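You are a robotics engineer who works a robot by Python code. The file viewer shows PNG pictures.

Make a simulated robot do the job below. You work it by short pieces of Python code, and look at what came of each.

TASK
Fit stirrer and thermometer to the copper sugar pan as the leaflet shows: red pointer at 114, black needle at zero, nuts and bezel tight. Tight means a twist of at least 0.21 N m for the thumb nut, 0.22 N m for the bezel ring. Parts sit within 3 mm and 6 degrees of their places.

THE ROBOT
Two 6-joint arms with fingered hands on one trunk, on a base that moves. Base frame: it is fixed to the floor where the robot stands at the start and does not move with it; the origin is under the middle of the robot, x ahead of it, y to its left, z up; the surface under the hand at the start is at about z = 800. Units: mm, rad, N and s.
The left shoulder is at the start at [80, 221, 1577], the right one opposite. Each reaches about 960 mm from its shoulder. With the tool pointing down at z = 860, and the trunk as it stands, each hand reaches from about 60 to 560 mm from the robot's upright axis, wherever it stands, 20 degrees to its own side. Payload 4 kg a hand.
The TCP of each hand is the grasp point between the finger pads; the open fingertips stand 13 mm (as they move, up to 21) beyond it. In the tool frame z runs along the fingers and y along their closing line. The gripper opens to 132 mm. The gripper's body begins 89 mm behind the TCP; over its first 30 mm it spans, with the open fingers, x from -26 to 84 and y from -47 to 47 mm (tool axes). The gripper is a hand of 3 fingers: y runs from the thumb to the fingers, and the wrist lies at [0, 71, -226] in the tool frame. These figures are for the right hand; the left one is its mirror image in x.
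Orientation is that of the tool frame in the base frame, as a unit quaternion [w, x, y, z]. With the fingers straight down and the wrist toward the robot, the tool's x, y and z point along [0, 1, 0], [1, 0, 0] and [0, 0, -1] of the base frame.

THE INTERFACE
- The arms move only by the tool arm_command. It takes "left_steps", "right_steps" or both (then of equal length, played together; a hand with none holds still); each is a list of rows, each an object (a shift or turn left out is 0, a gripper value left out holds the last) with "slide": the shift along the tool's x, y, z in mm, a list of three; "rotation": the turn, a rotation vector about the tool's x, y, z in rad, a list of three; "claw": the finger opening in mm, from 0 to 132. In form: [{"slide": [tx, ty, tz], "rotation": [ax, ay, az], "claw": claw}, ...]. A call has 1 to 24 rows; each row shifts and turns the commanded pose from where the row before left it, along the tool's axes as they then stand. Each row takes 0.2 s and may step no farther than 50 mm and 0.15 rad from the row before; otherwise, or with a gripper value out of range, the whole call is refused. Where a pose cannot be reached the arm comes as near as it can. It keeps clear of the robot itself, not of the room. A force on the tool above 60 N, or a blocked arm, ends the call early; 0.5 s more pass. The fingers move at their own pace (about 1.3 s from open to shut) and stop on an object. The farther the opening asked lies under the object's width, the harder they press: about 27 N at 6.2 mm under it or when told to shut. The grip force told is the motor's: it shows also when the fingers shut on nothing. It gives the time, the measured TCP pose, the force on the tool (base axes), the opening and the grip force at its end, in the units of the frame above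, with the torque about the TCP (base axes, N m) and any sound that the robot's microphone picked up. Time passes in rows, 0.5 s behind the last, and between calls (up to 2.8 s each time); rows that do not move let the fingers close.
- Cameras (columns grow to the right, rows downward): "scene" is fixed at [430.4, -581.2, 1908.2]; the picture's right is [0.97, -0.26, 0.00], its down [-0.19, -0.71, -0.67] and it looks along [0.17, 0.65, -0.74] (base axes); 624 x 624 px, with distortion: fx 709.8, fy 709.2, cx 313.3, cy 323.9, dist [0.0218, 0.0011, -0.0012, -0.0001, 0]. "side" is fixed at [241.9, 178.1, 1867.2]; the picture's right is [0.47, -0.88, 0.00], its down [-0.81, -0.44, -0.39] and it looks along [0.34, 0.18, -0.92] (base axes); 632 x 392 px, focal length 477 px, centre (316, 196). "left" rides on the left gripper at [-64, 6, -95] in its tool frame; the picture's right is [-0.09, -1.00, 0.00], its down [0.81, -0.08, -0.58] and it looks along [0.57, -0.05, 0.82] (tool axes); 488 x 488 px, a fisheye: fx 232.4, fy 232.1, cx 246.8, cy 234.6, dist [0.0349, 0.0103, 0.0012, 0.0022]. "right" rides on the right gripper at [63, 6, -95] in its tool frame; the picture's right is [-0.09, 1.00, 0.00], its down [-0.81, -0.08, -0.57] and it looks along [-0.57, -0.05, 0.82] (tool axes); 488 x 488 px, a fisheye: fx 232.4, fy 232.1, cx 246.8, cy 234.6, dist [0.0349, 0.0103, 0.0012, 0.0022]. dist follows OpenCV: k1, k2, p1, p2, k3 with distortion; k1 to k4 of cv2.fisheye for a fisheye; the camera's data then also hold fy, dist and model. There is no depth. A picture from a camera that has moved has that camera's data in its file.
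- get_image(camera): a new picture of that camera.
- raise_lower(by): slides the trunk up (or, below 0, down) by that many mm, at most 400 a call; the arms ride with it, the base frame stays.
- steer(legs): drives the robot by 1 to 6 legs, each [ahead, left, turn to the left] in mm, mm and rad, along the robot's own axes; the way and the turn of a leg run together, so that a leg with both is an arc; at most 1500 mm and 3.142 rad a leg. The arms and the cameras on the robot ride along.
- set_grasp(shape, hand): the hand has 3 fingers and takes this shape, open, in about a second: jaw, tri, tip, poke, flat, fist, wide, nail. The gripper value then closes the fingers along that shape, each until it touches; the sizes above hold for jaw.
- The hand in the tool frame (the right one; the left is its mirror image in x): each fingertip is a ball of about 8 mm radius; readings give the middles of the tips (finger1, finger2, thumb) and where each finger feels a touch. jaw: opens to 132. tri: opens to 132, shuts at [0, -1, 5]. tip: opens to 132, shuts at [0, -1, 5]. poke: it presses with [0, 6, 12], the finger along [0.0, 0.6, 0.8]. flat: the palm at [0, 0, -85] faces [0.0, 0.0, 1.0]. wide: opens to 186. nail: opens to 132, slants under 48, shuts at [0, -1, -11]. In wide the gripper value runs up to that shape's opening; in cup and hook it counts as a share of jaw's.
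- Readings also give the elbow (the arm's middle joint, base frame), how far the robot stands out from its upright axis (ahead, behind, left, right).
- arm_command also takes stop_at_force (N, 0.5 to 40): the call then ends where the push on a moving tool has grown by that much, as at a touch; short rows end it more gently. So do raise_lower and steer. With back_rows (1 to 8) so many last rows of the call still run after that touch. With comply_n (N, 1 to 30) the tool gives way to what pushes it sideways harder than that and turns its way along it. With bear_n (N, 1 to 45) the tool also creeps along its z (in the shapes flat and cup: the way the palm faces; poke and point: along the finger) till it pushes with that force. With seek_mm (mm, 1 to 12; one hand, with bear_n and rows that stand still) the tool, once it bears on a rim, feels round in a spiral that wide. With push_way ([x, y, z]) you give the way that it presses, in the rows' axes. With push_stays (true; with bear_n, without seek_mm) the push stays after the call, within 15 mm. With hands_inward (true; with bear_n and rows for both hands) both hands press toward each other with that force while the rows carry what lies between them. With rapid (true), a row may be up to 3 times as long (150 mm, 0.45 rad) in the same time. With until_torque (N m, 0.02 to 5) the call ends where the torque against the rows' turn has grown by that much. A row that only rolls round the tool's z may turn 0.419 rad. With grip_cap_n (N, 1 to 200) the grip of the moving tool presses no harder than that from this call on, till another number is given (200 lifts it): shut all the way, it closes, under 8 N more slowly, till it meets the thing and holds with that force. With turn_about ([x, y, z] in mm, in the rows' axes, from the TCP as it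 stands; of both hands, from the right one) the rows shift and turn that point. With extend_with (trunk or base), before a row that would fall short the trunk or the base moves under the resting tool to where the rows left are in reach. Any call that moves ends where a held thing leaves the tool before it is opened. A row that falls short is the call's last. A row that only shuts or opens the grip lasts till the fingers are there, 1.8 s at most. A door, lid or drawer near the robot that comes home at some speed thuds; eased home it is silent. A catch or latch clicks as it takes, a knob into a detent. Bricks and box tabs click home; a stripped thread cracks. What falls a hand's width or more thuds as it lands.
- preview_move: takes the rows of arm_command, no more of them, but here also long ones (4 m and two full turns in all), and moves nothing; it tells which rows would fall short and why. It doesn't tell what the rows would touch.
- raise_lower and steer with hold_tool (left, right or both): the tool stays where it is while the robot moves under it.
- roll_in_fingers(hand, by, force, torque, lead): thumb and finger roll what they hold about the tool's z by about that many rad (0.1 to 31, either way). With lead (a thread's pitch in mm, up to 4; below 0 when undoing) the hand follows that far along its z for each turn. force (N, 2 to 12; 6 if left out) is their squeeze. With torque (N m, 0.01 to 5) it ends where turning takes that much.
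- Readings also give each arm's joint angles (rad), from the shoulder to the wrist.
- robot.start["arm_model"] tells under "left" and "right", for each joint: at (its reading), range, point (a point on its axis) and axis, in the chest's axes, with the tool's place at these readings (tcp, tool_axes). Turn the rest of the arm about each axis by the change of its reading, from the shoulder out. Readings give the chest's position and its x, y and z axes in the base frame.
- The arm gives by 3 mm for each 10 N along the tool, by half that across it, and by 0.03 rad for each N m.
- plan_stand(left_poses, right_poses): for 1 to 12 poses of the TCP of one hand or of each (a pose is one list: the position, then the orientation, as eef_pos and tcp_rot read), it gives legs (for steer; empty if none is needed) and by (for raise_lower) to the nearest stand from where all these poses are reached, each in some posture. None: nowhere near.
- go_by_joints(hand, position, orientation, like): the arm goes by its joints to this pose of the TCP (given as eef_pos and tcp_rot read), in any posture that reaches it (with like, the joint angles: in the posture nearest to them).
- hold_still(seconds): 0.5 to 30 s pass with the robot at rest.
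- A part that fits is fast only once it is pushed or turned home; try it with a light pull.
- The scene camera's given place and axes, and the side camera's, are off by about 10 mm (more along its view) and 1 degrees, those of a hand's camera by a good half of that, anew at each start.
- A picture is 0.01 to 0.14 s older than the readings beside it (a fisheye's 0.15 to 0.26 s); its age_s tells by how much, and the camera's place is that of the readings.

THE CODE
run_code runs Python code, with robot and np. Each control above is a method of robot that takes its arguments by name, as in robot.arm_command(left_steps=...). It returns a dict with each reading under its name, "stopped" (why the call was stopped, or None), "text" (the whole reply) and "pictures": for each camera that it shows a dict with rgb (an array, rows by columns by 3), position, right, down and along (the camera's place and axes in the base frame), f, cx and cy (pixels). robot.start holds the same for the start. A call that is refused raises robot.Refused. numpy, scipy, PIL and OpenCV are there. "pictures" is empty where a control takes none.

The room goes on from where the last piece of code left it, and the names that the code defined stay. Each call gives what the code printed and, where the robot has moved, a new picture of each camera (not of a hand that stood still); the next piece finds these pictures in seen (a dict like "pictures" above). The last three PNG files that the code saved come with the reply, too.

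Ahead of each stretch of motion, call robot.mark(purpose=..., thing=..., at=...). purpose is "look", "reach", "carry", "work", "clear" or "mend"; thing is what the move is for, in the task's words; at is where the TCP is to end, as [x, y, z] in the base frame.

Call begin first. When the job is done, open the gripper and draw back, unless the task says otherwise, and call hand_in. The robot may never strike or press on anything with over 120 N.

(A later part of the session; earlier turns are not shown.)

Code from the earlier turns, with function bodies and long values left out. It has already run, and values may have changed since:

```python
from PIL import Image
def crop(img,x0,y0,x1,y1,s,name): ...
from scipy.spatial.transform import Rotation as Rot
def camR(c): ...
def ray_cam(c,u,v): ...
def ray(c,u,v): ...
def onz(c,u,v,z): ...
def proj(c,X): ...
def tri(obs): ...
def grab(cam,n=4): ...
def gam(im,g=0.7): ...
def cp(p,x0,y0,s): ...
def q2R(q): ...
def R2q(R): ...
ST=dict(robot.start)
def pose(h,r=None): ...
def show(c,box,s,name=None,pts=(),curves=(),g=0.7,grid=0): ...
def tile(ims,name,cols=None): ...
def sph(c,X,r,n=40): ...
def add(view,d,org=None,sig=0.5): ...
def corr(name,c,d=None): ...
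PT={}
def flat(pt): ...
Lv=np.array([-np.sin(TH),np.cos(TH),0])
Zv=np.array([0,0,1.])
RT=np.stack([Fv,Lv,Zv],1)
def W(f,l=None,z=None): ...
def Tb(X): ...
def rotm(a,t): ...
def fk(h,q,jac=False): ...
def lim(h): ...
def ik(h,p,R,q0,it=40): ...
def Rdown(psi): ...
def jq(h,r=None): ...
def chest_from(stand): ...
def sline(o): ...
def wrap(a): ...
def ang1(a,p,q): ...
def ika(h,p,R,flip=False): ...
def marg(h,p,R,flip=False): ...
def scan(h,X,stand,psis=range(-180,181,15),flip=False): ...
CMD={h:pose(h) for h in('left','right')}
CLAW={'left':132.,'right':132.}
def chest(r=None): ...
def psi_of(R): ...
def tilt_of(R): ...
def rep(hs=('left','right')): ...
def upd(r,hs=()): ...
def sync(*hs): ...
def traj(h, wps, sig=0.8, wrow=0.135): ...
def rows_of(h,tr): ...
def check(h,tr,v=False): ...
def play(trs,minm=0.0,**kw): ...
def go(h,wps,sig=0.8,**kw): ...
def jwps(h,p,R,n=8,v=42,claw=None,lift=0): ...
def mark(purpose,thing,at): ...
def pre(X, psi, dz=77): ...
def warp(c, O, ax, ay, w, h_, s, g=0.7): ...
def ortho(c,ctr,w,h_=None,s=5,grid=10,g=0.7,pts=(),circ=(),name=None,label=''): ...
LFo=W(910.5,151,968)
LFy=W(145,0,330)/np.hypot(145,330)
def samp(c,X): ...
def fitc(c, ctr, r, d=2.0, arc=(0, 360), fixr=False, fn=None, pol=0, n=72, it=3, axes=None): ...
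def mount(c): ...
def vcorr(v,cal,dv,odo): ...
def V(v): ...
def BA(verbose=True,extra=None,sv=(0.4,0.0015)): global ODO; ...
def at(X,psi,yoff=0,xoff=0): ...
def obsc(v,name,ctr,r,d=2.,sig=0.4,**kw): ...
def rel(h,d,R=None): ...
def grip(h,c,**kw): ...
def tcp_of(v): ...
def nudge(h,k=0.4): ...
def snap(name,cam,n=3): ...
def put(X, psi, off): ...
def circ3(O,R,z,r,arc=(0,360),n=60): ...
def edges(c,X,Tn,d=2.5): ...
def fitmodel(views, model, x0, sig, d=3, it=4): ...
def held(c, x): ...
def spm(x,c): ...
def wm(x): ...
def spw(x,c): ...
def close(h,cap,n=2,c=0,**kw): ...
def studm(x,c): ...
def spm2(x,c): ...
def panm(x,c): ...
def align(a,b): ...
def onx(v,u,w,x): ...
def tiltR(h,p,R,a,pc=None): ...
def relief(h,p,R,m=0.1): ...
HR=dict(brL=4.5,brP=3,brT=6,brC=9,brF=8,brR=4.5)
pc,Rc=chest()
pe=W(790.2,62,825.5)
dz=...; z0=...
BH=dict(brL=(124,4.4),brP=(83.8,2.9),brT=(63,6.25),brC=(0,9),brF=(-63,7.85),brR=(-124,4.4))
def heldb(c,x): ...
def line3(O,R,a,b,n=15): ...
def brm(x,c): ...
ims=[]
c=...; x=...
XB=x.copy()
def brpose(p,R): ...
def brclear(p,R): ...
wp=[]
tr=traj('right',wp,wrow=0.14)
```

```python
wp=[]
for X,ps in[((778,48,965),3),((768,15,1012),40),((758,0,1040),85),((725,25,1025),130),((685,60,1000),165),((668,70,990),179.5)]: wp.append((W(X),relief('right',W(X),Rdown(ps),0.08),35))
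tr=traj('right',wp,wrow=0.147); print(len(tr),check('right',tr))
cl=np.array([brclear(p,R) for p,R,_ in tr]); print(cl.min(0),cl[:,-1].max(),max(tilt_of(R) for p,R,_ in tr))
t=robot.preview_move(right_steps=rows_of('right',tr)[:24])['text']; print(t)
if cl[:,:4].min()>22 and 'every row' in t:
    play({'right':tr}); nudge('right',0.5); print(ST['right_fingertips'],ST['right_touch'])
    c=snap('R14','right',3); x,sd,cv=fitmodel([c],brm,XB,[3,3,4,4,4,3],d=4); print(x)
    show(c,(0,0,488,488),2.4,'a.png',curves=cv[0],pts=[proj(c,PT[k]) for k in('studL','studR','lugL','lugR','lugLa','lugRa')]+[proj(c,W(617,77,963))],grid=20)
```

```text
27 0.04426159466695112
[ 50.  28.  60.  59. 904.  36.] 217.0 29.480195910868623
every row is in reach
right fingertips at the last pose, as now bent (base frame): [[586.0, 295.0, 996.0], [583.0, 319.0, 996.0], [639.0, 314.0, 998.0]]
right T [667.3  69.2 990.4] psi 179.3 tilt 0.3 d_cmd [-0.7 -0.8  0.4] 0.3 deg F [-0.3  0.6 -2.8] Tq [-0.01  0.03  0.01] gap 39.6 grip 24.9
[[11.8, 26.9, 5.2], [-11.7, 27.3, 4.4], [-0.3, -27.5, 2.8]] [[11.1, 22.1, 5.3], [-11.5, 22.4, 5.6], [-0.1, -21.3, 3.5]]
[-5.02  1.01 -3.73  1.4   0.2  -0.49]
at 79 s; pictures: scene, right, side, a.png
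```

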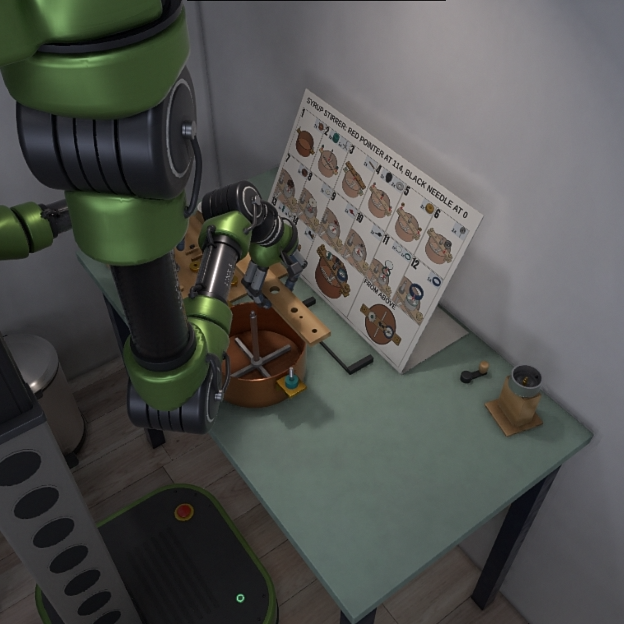

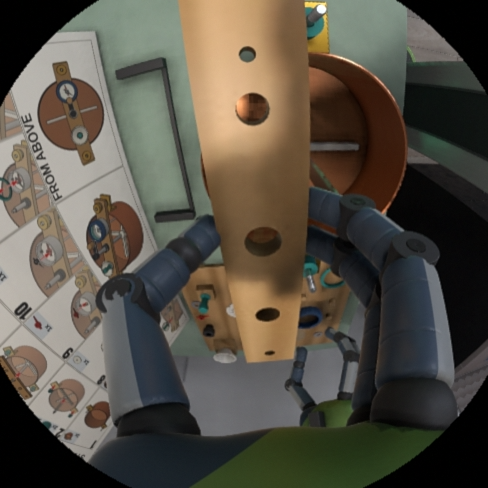

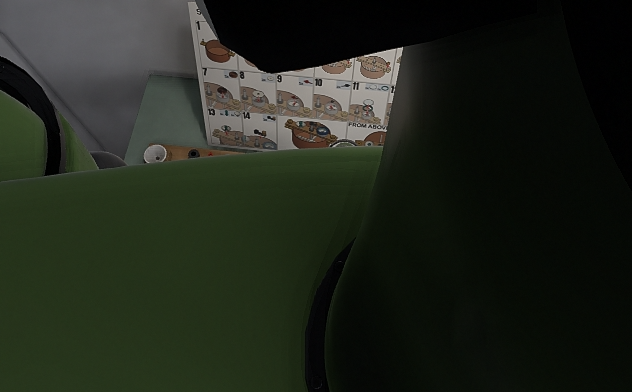

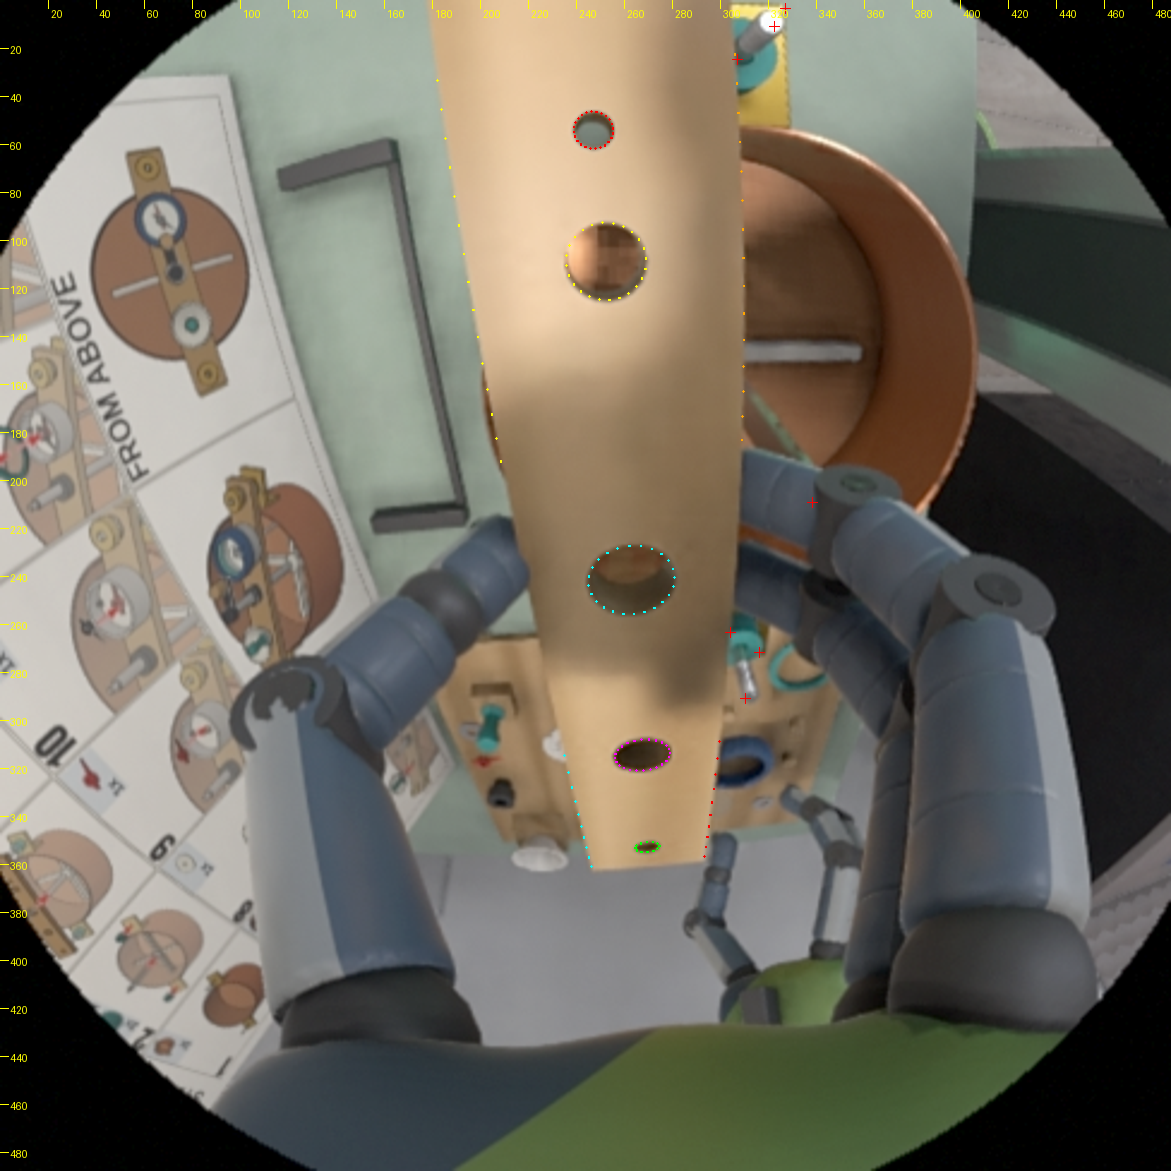

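```python
c=V('R14'); ims=[]; SS={}
for k,uv in(('studR',(320.8,8.7)),('studL',(312.5,288.5))):
    x0=Tb(onz(c,*uv,924)); x,sd,cv=fitmodel([c],studm,[x0[0],x0[1],924,2.95,4.2],[2,2,.05,.1,.2],d=2); print(k,x0,x,sd); SS[k]=x[:3]
    ims.append(show(c,(uv[0]-25,max(0,uv[1]-35),uv[0]+15,max(0,uv[1]-35)+50),14,curves=cv[0],grid=10))
tile(ims,'a.png')
d=SS['studL']-SS['studR']; print(np.linalg.norm(d),np.degrees(np.arctan2(d[1],d[0])),(SS['studL']+SS['studR'])/2)
x,sd,cv=fitmodel([c],lambda x,c:[circ3(W(x[:3]),RT,0,x[3],[(135,268)],n=120)],[617.5,76.7,886,100.5],[3,3,.3,1]); print('rim',x,sd)
c=V('R13'); print('hub',fitc(c,(617,77,819),12,3)); x,sd,cv=fitmodel([c],lambda x,c:[circ3(W(x[:3]),RT,0,x[3],[(-70,95)],n=120)],[617.5,76.7,886,100.5],[3,3,.3,1]); print('rim',x,sd)
c=V('R10'); print('hub',fitc(c,(617,77,819),12,3))
Image.fromarray(warp(V('R14'),LFo+LFy*0-Lv*30,-Lv,LFy,460,370,3,0.7)).save('b.png')
```

```text
studR [617.05 -48.13 924.  ] [616.72 -48.53 924.     2.95   3.98] [0.14 0.16 0.05 0.1  0.08]
studL [615.81 196.7  924.  ] [617.43 193.14 924.     2.93   3.71] [0.21 0.35 0.05 0.1  0.16]
241.67749658133633 89.83317110420344 [617.07  72.31 924.  ]
rim [615.53  78.93 886.05 101.39] [0.52 0.37 0.3  0.52]
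hub (array([619.42,  75.01, 819.  ]), np.float64(11.929531727279945), 0.3924752651211284, np.float64(1.0))
rim [613.9   76.21 886.08 100.89] [0.58 0.21 0.29 0.42]
hub (array([613.79,  75.97, 819.  ]), np.float64(12.332520226769855), 0.2593186561068336, np.float64(1.0))
at 79 s; pictures: a.png, b.png
```

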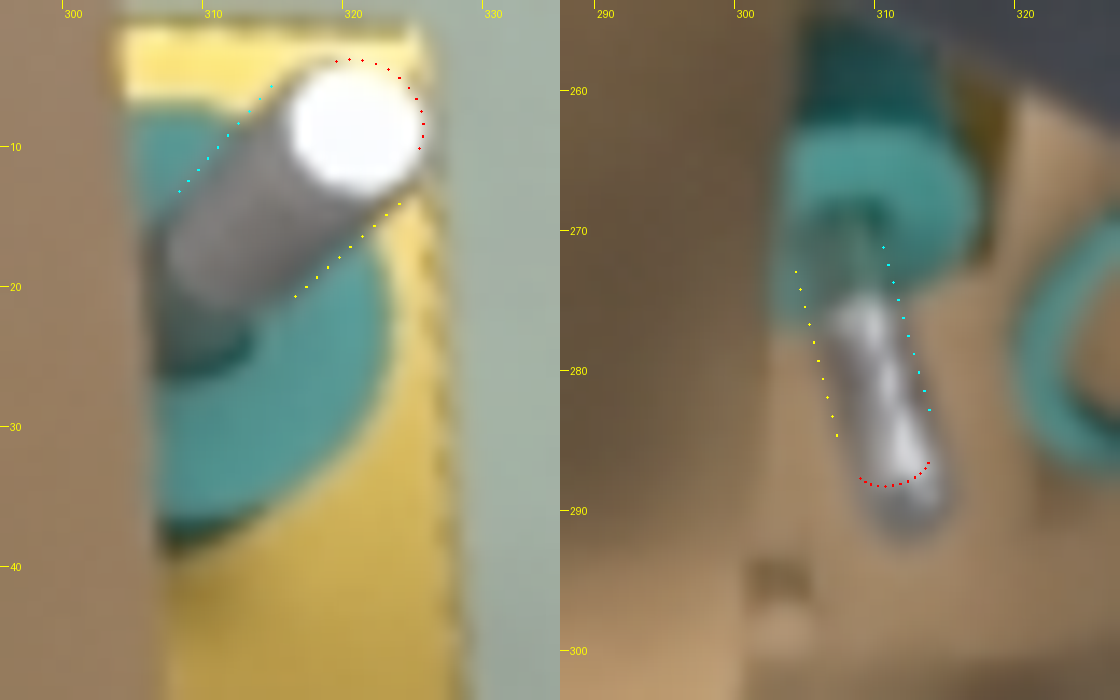

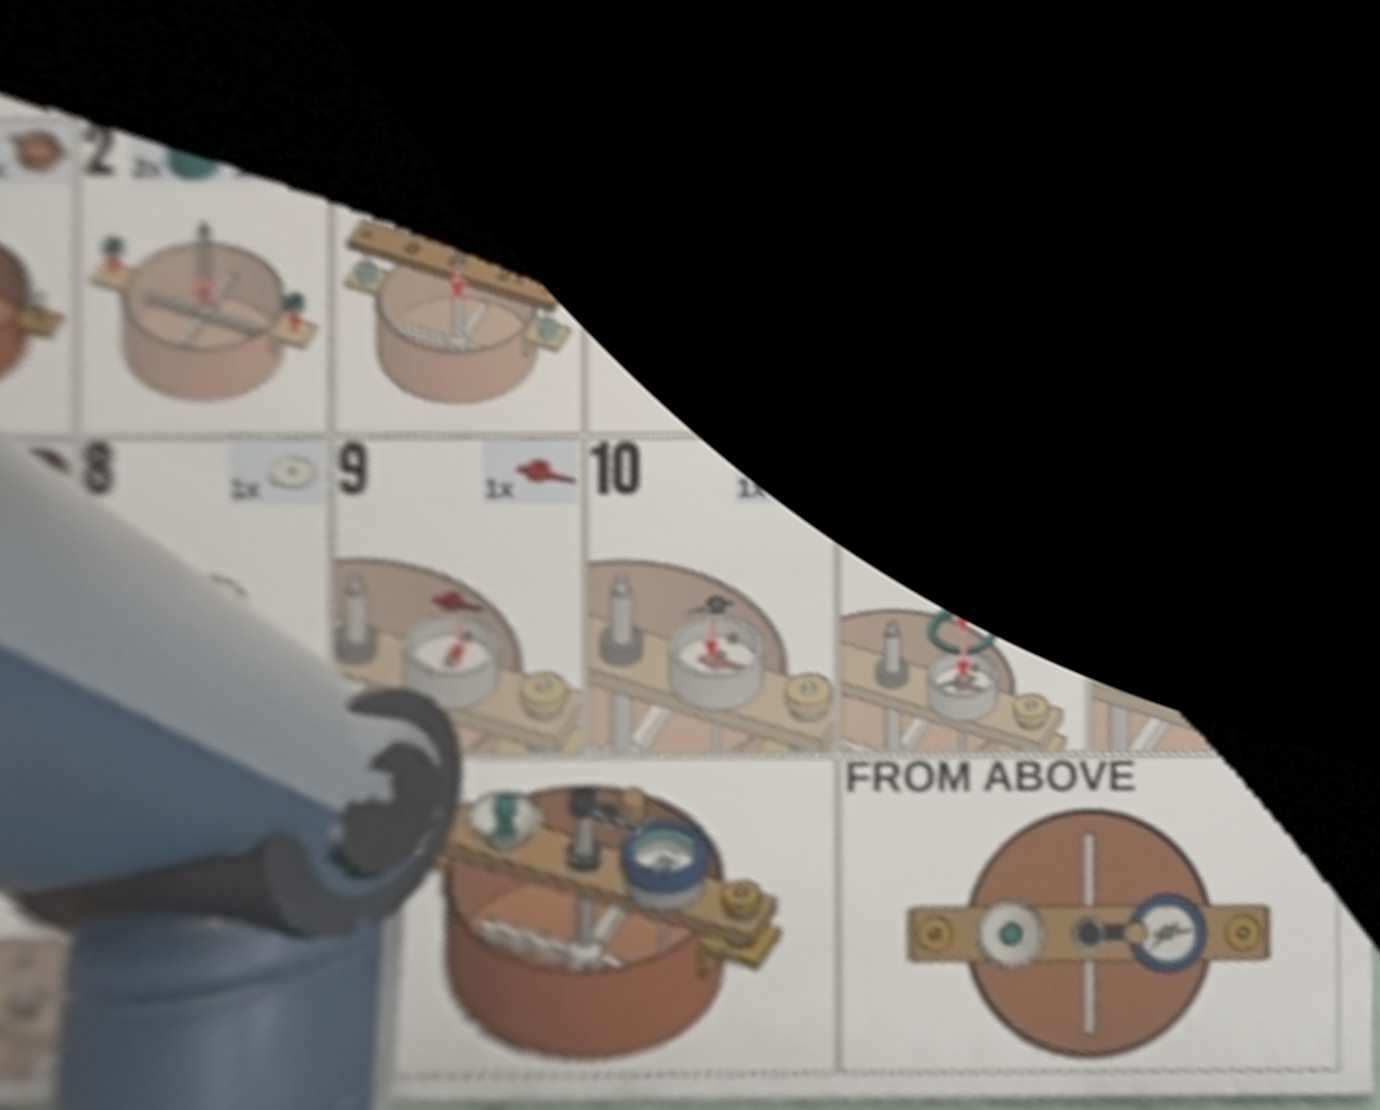

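```python
c=V('R14'); sL=Tb(onz(c,312.7,289.8,924)); sR=Tb(onz(c,321,8.6,924)); print(sL,sR)
u=(sR-sL)/np.linalg.norm(sR-sL); mid=sR-u*124
XB=np.array([-5.0,1.15,-3.8,1.3,0.1,-0.45])
def brtcp(top,dx=(0,0),dyaw=0):
    bx=rotm(Zv,np.radians(dyaw))@W(u); B=np.stack([bx,np.cross(-Zv,bx),-Zv],1); R=B@Rot.from_rotvec(np.radians(XB[3:6])).as_matrix().T
    return W(mid[0]+dx[0],mid[1]+dx[1],top)-R@XB[:3],R
p1,R1=brtcp(988); p2,_=brtcp(941); print(Tb(p1),psi_of(R1),tilt_of(R1))
go('right',[(p1,R1,15)],sig=0.6)
r=go('right',[(p2,R1,10)],sig=0.5,stop_at_force=4)
c=snap('R15','right',2); L=snap('L11','left',3); Cc=snap('C3','scene',3)
a=show(c,(170,0,340,380),2.2);b=show(L,(110,280,230,400),7);d=show(Cc,(200,270,330,410),6); tile([a,b,d],'a.png')
```

```text
[615.36 198.94 924.  ] [616.92 -48.21 924.  ]
[617.19  70.8  984.17] 179.91168808331682 1.3038371297264912
right T [616.7  71.9 985.5] psi 179.8 tilt 1.4 d_cmd [-0.5  1.1  1.3] 0.2 deg F [ 0.1  0.7 -0.7] Tq [-0.01  0.    0.01] gap 39.6 grip 25.1
right T [616.8  70.5 939. ] psi 179.8 tilt 1.3 d_cmd [-0.4 -0.3  1.8] 0.2 deg F [-0.1  0.3 -0.7] Tq [ 0.01 -0.01  0.  ] gap 39.8 grip 25.4
at 83 s; pictures: scene, right, side
```

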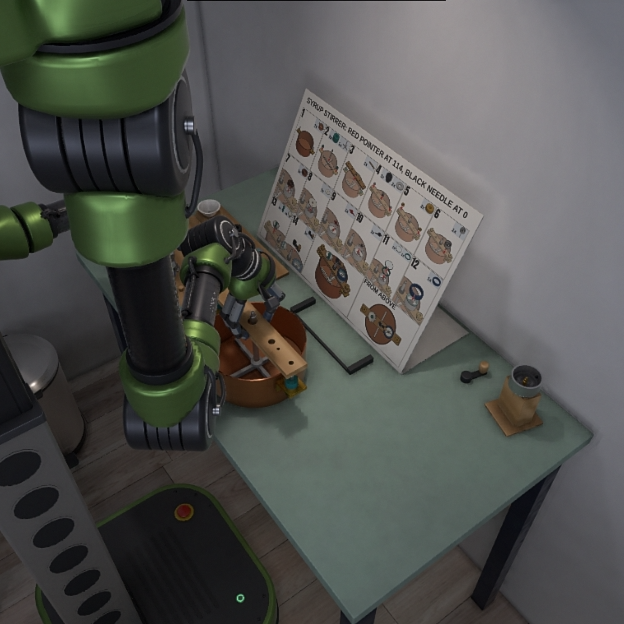

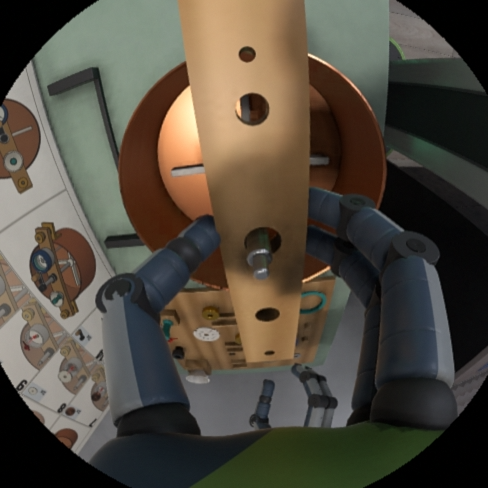

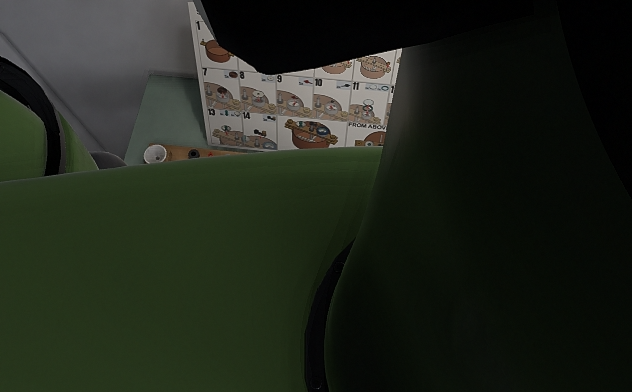

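View /workdir/runs/start0/a.png

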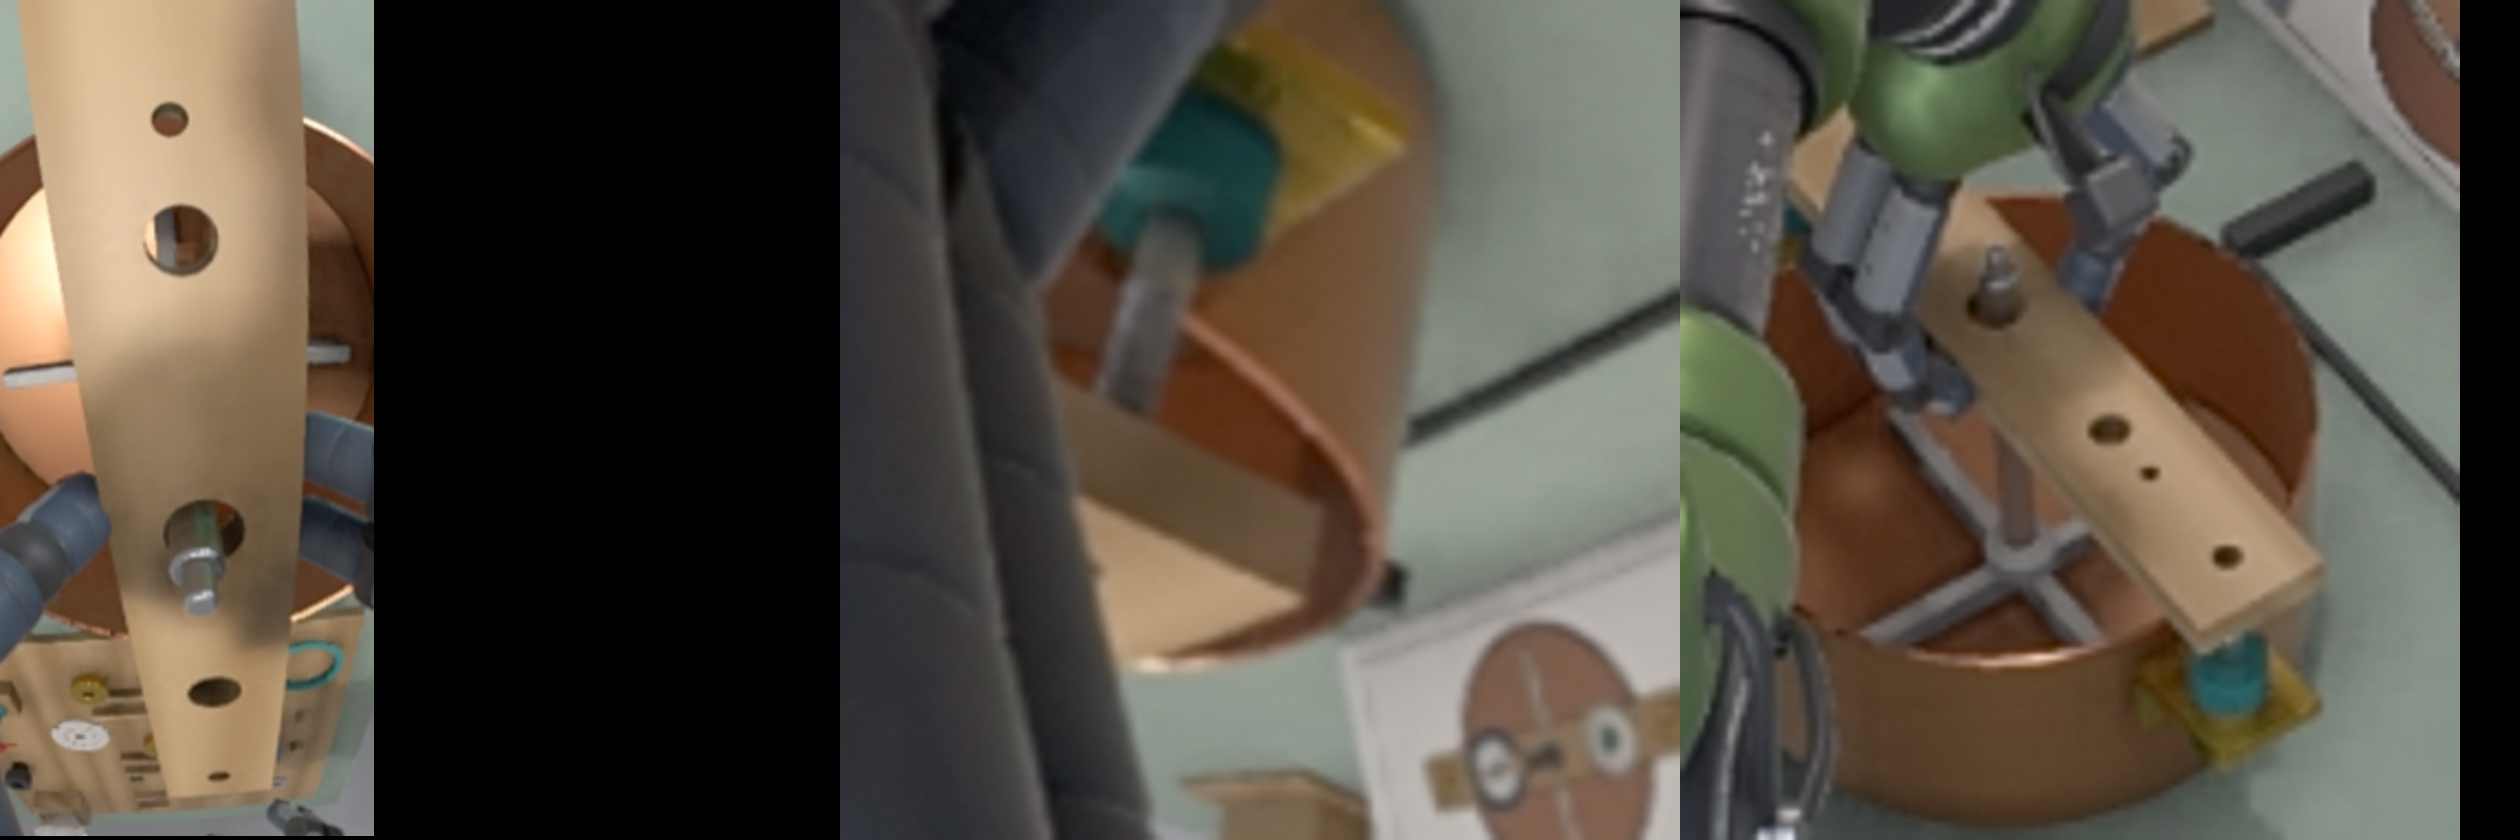

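```python
c=V('R15'); x,sd,cv=fitmodel([c],lambda x,c:[circ3(W(x[:3]),RT,0,x[3],[(-62,25),(150,245)],n=120)],[616.5,76,886,101],[3,3,.3,1]); print('rim',x,sd)
xb,sd,cv=fitmodel([c],brm,XB,[3,3,4,4,4,3],d=3); O,B=heldb(c,xb); print(xb,Tb(O),Tb(O+B[:,0]*124),Tb(O-B[:,0]*124))
p2,R1=brtcp(925)
r=go('right',[(p2,R1,4)],sig=0.3,stop_at_force=4)
```

```text
rim [617.34  78.01 885.97 100.43] [0.08 0.23 0.29 0.22]
[-5.01  0.9  -3.65  1.45  0.17 -0.47] [616.38  75.8  940.84] [617.2  -48.19 940.99] [615.56 199.8  940.7 ]
right T [616.7  71.2 921.7] psi 179.8 tilt 1.4 d_cmd [-0.5  0.4  0.5] 0.2 deg F [ 0.5 -0.3 -1.3] Tq [-0.   -0.03  0.  ] gap 39.8 grip 24.9
at 84 s; pictures: scene, right, side
```

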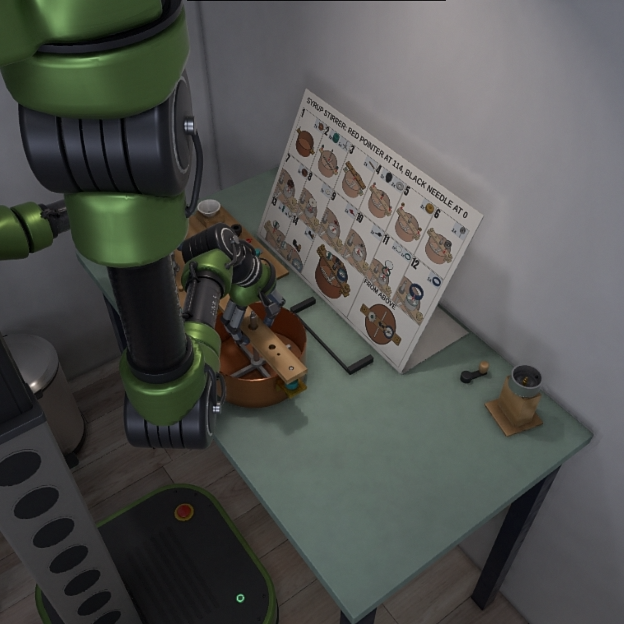

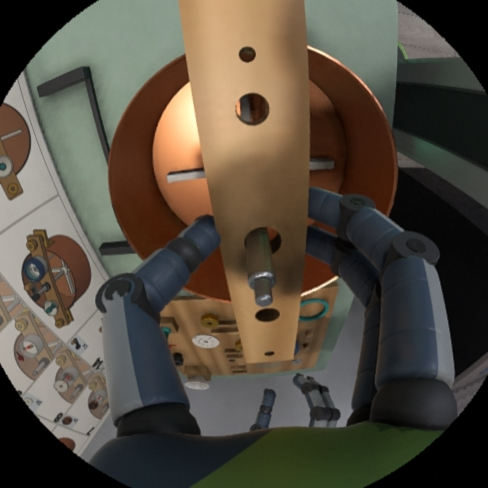

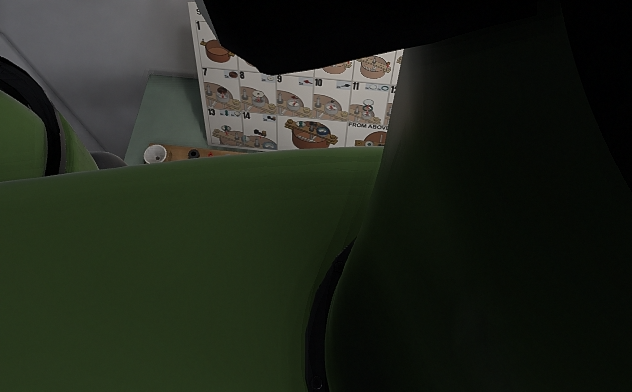

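```python
p2,R1=brtcp(901,(0.3,0.5))
r=go('right',[(p2,R1,5)],sig=0.3,stop_at_force=6)
c=snap('R16','right',2); L=snap('L12','left',3); Cc=snap('C4','scene',3)
xb,sd,cv=fitmodel([c],brm,XB,[3,3,4,4,4,3],d=3); O,B=heldb(c,xb); print(xb,Tb(O),Tb(O+B[:,0]*124),Tb(O-B[:,0]*124))
a=show(c,(230,290,330,380),6);b=show(L,(130,280,220,380),6);d=show(Cc,(250,340,330,410),7); tile([a,b,d],'a.png')
```

```text
STOPPED: stopped in row 6 (right hand): the force on the tool changed by as much as was asked; the commanded pose now lies on the row's line, as far along as the tool got
right T [615.5  70.6 906.7] psi 179.9 tilt 1.4 d_cmd [0. 0. 0.] 0.0 deg F [ 0.   1.7 -1.1] Tq [ 0.06 -0.01  0.  ] gap 40.2 grip 24.5
[-4.97  0.78 -3.71  1.54 -0.4  -0.48] [614.78  75.56 910.43] [615.49 -48.44 909.5 ] [614.07 199.55 911.36]
at 86 s; pictures: scene, right, side, a.png
```

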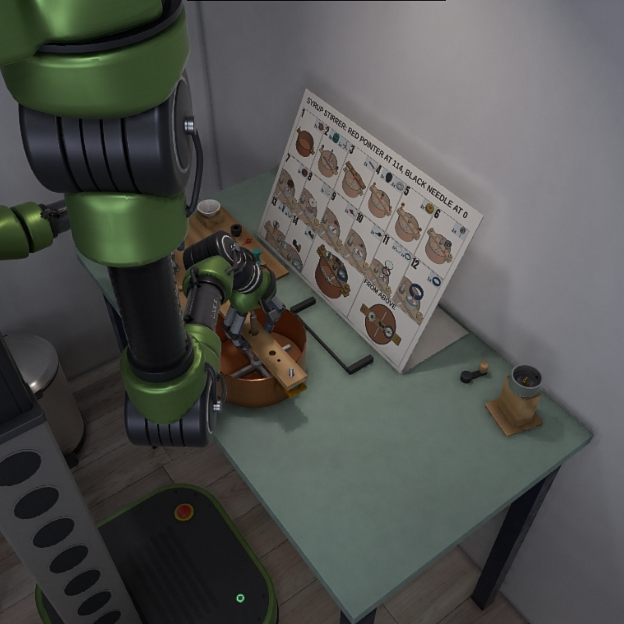

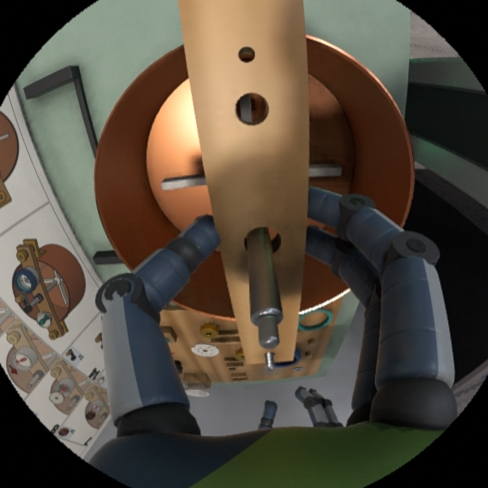

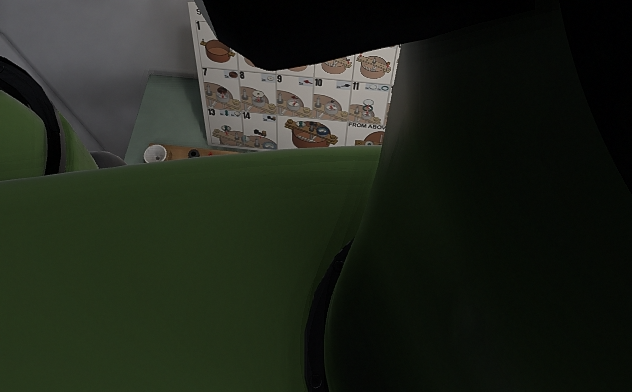

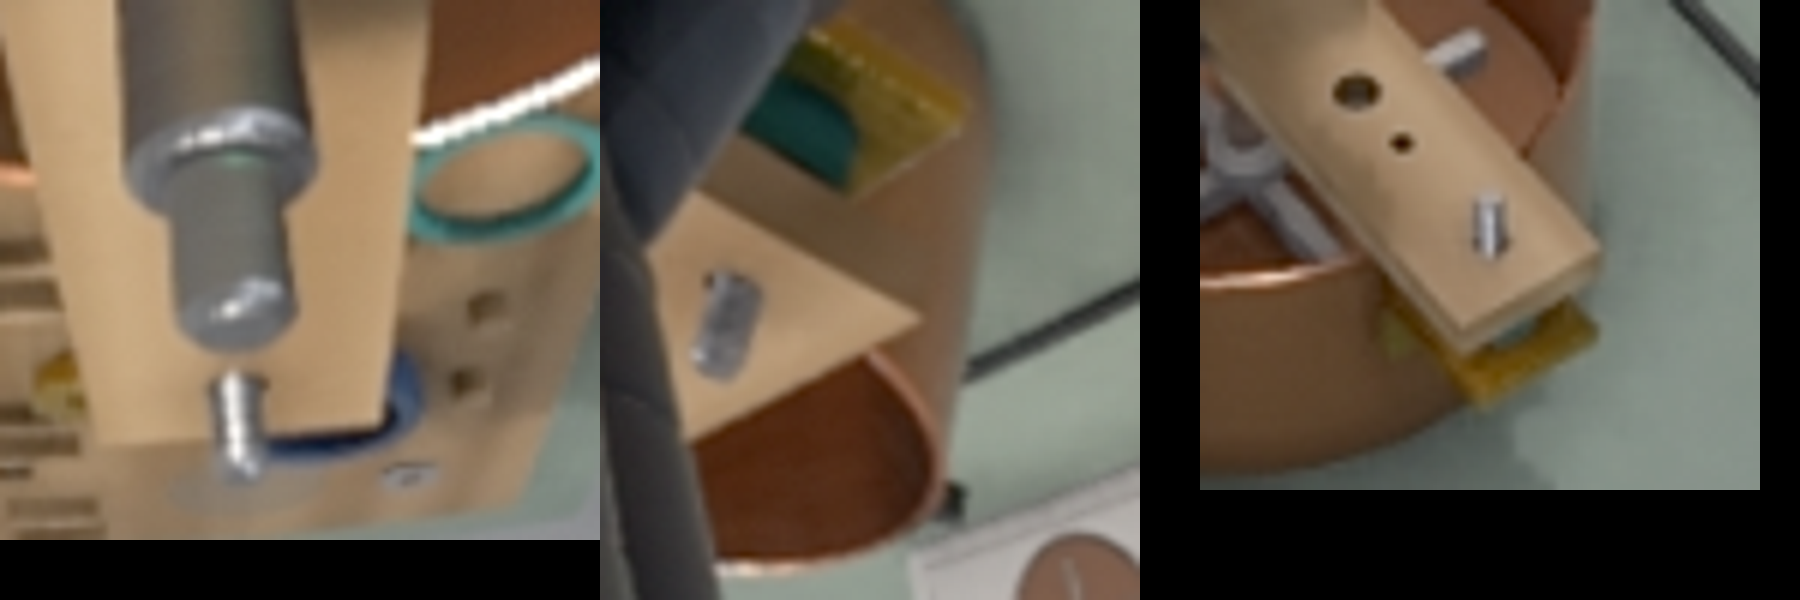

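```python
p0,R0_=CMD['right']; R1=rotm(Zv,np.radians(-0.2))@R0_; p1=p0+W(0.4,0.8,0.6)
r=go('right',[(p1,R1,1),(p1-Zv*9.5,R1,3)],sig=0.2,stop_at_force=7)
def brcheck(n):
    c=snap(n,'right',2); xb,sd,cv=fitmodel([c],brm,XB,[3,3,4,4,4,3],d=3); O,B=heldb(c,xb); print(xb,Tb(O),Tb(O+B[:,0]*124),Tb(O-B[:,0]*124))
    x,sd,cv=fitmodel([c],lambda x,c:[circ3(W(x[:3]),RT,0,100.5,[(-62,25),(150,245)],n=120)],[616.5,76,886],[3,3,3]); print('rim',x,sd,'bridge top over rim',Tb(O)[2]-x[2])
brcheck('R17')
```

```text
STOPPED: stopped in row 5 (right hand): the force on the tool changed by as much as was asked; the commanded pose now lies on the row's line, as far along as the tool got
right T [616.7  71.5 901.8] psi 179.9 tilt 1.4 d_cmd [0. 0. 0.] 0.0 deg F [0.  0.  0.2] Tq [ 0.   -0.02  0.03] gap 40.0 grip 24.9
[-4.96  0.71 -4.39  0.95 -0.33 -0.44] [616.1   76.45 906.2 ] [616.72 -47.55 905.42] [615.47 200.44 906.99]
rim [617.1   77.28 886.89] [0.08 0.14 0.12] bridge top over rim 19.31028622854592
at 88 s; pictures: scene, right, side
```

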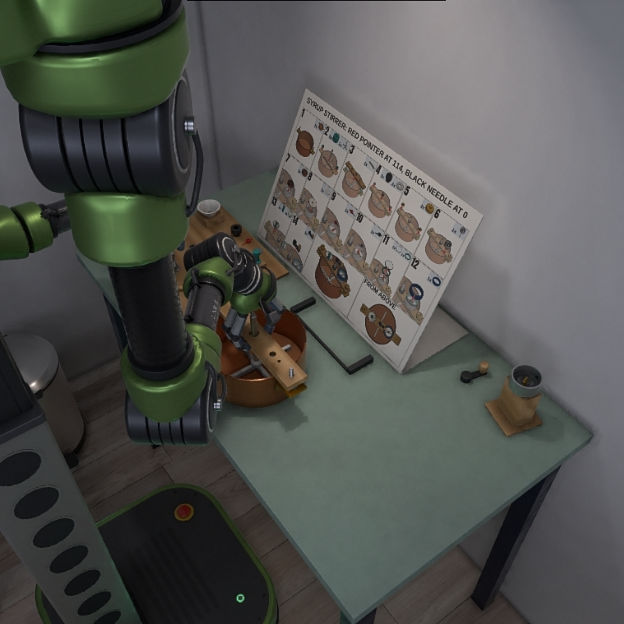

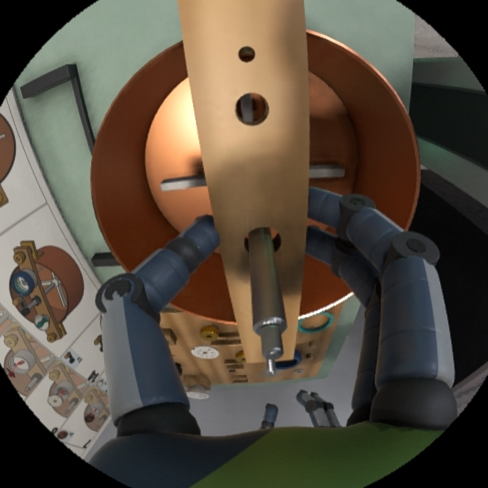

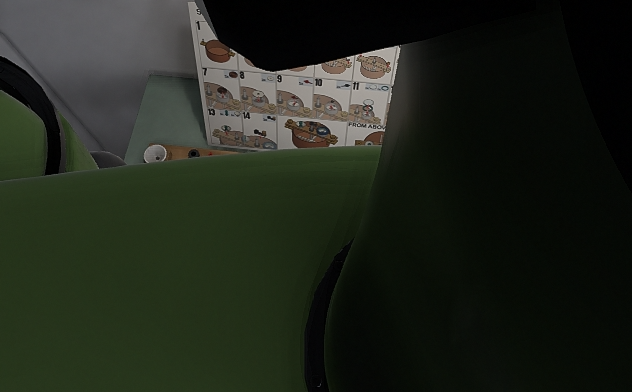

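```python
L=snap('L13','left',3); Cc=snap('C5','scene',3)
add_=[]
def brbox(top,ctr=(617,77.1),yaw=89.7):
    B=RT@rotm(Zv,np.radians(yaw)); O=W(ctr[0],ctr[1],top); out=[]
    for z in(0,-12):
        for a,b in[((-142,-22),(142,-22)),((-142,22),(142,22)),((142,-22),(142,22)),((-142,-22),(-142,22))]: out.append(line3(O,B,(*a,z),(*b,z),60 if a[1]==b[1] else 12)[0])
    return np.concatenate(out)
b=show(L,(130,270,220,370),8,curves=[proj(L,brbox(905.3)),proj(L,circ3(W(617.7,201,878.7),RT,0,12)[0])]);d=show(Cc,(260,350,320,410),13,curves=[proj(Cc,brbox(905.3))]); tile([b,d],'a.png')
```

```text
at 88 s; pictures: a.png
```

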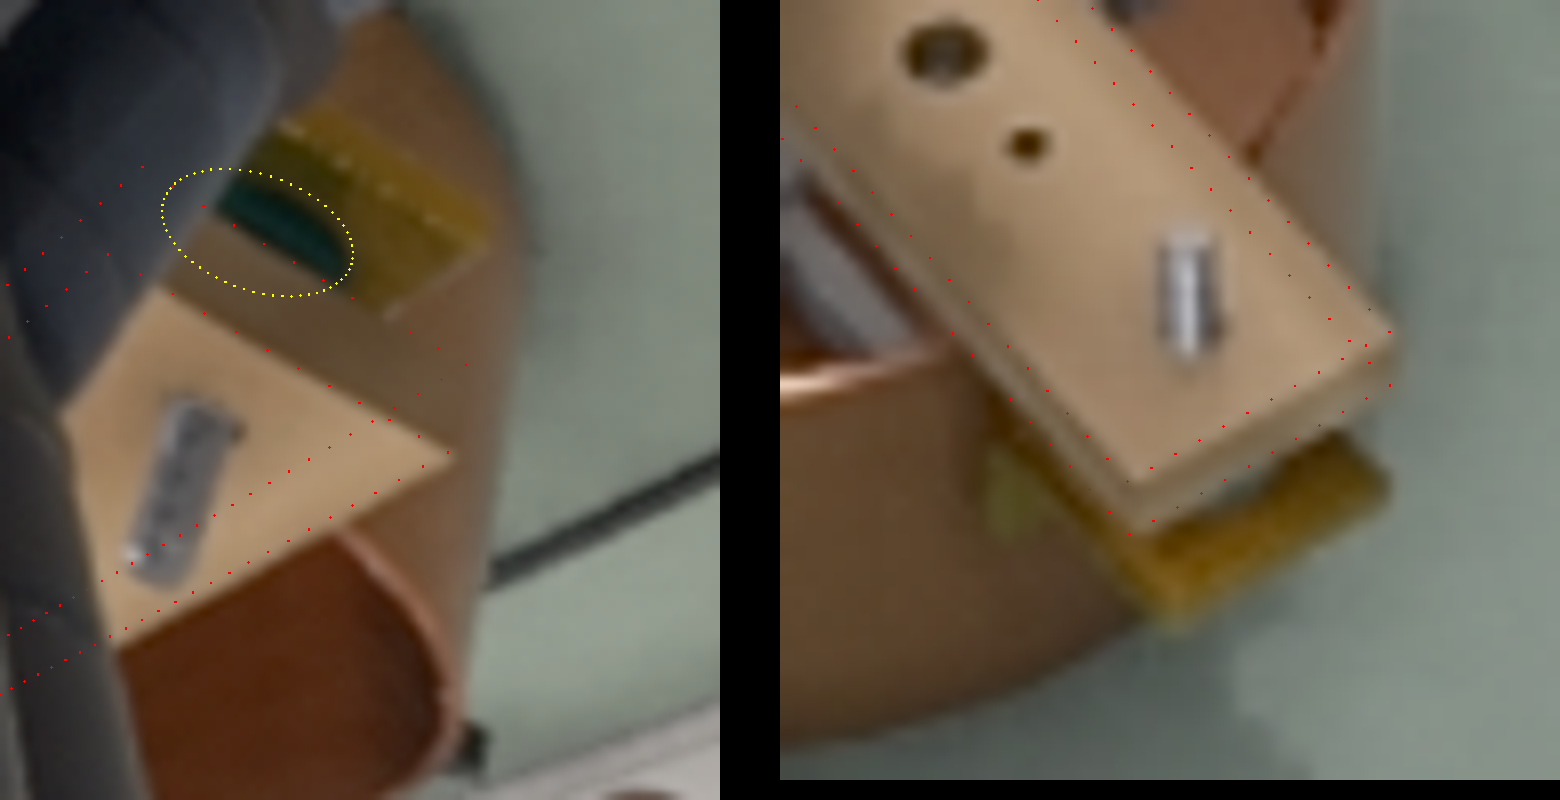

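```python
p0,R0_=CMD['right']; mark('clear','bridge',W(900,-290,1000))
grip('right',56)
tr=traj('right',[(p0+Zv*80,R0_,30,60),(W(680,-70,1010),Rdown(168),44,70),(W(850,-265,1010),Rdown(152),44,80),(W(935,-300,965),Rdown(148),28,82)])
pl,Rl=put(Tb(PT['bush'])+[0,0,30],-140,(0,1,0)); print(Tb(PT['bush']))
tl=traj('left',[(W(740,400,915),Rdown(-138),35),(pl+Zv*15,Rl,25),(pl,Rl,15,42)])
print(check('right',tr),check('left',tl),len(tr),len(tl))
mark('reach','bushing',pl-Zv*28)
play({'right':tr,'left':[(CMD['left'][0],CMD['left'][1],CLAW['left'])]*(len(tr)-len(tl))+tl}); nudge('left');nudge('right')
c=snap('L14','left',3); R18=snap('R18','right',3)
a=show(c,(130,90,340,290),4.5,pts=[proj(c,PT[k]) for k in PT],g=0.55); b=show(R18,(170,120,350,300),5,pts=[proj(R18,PT[k]) for k in PT],grid=20); tile([a,b],'a.png')
```

```text
right T [618.   72.1 901.3] psi 179.9 tilt 1.4 d_cmd [ 1.3  0.6 -0.5] 0.0 deg F [-0.5  0.7 -0.3] Tq [ 0.01 -0.02  0.01] gap 55.6 grip 0.0
[[12.3, 35.4, 5.0], [-12.2, 35.1, 5.7], [0.5, -36.3, 3.9]]
[797.55 434.18 831.62]
0.28312779722793024 0.43950839377829976 18 11
right T [ 936.  -301.2  963.6] psi 147.8 tilt 0.3 d_cmd [ 1.  -1.2 -1.4] 0.4 deg F [-0.1  0.   0. ] Tq [ 0.03 -0.02  0.03] gap 81.2 grip 0.1
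left T [798.2 434.8 860.7] psi -140.1 tilt 0.3 d_cmd [-0.1 -0.1 -0.9] 0.3 deg F [-0.4 -0.6 -0.5] Tq [-0.01 -0.03  0.02] gap 41.9 grip 0.0
at 93 s; pictures: scene, right, left, side, a.png
```

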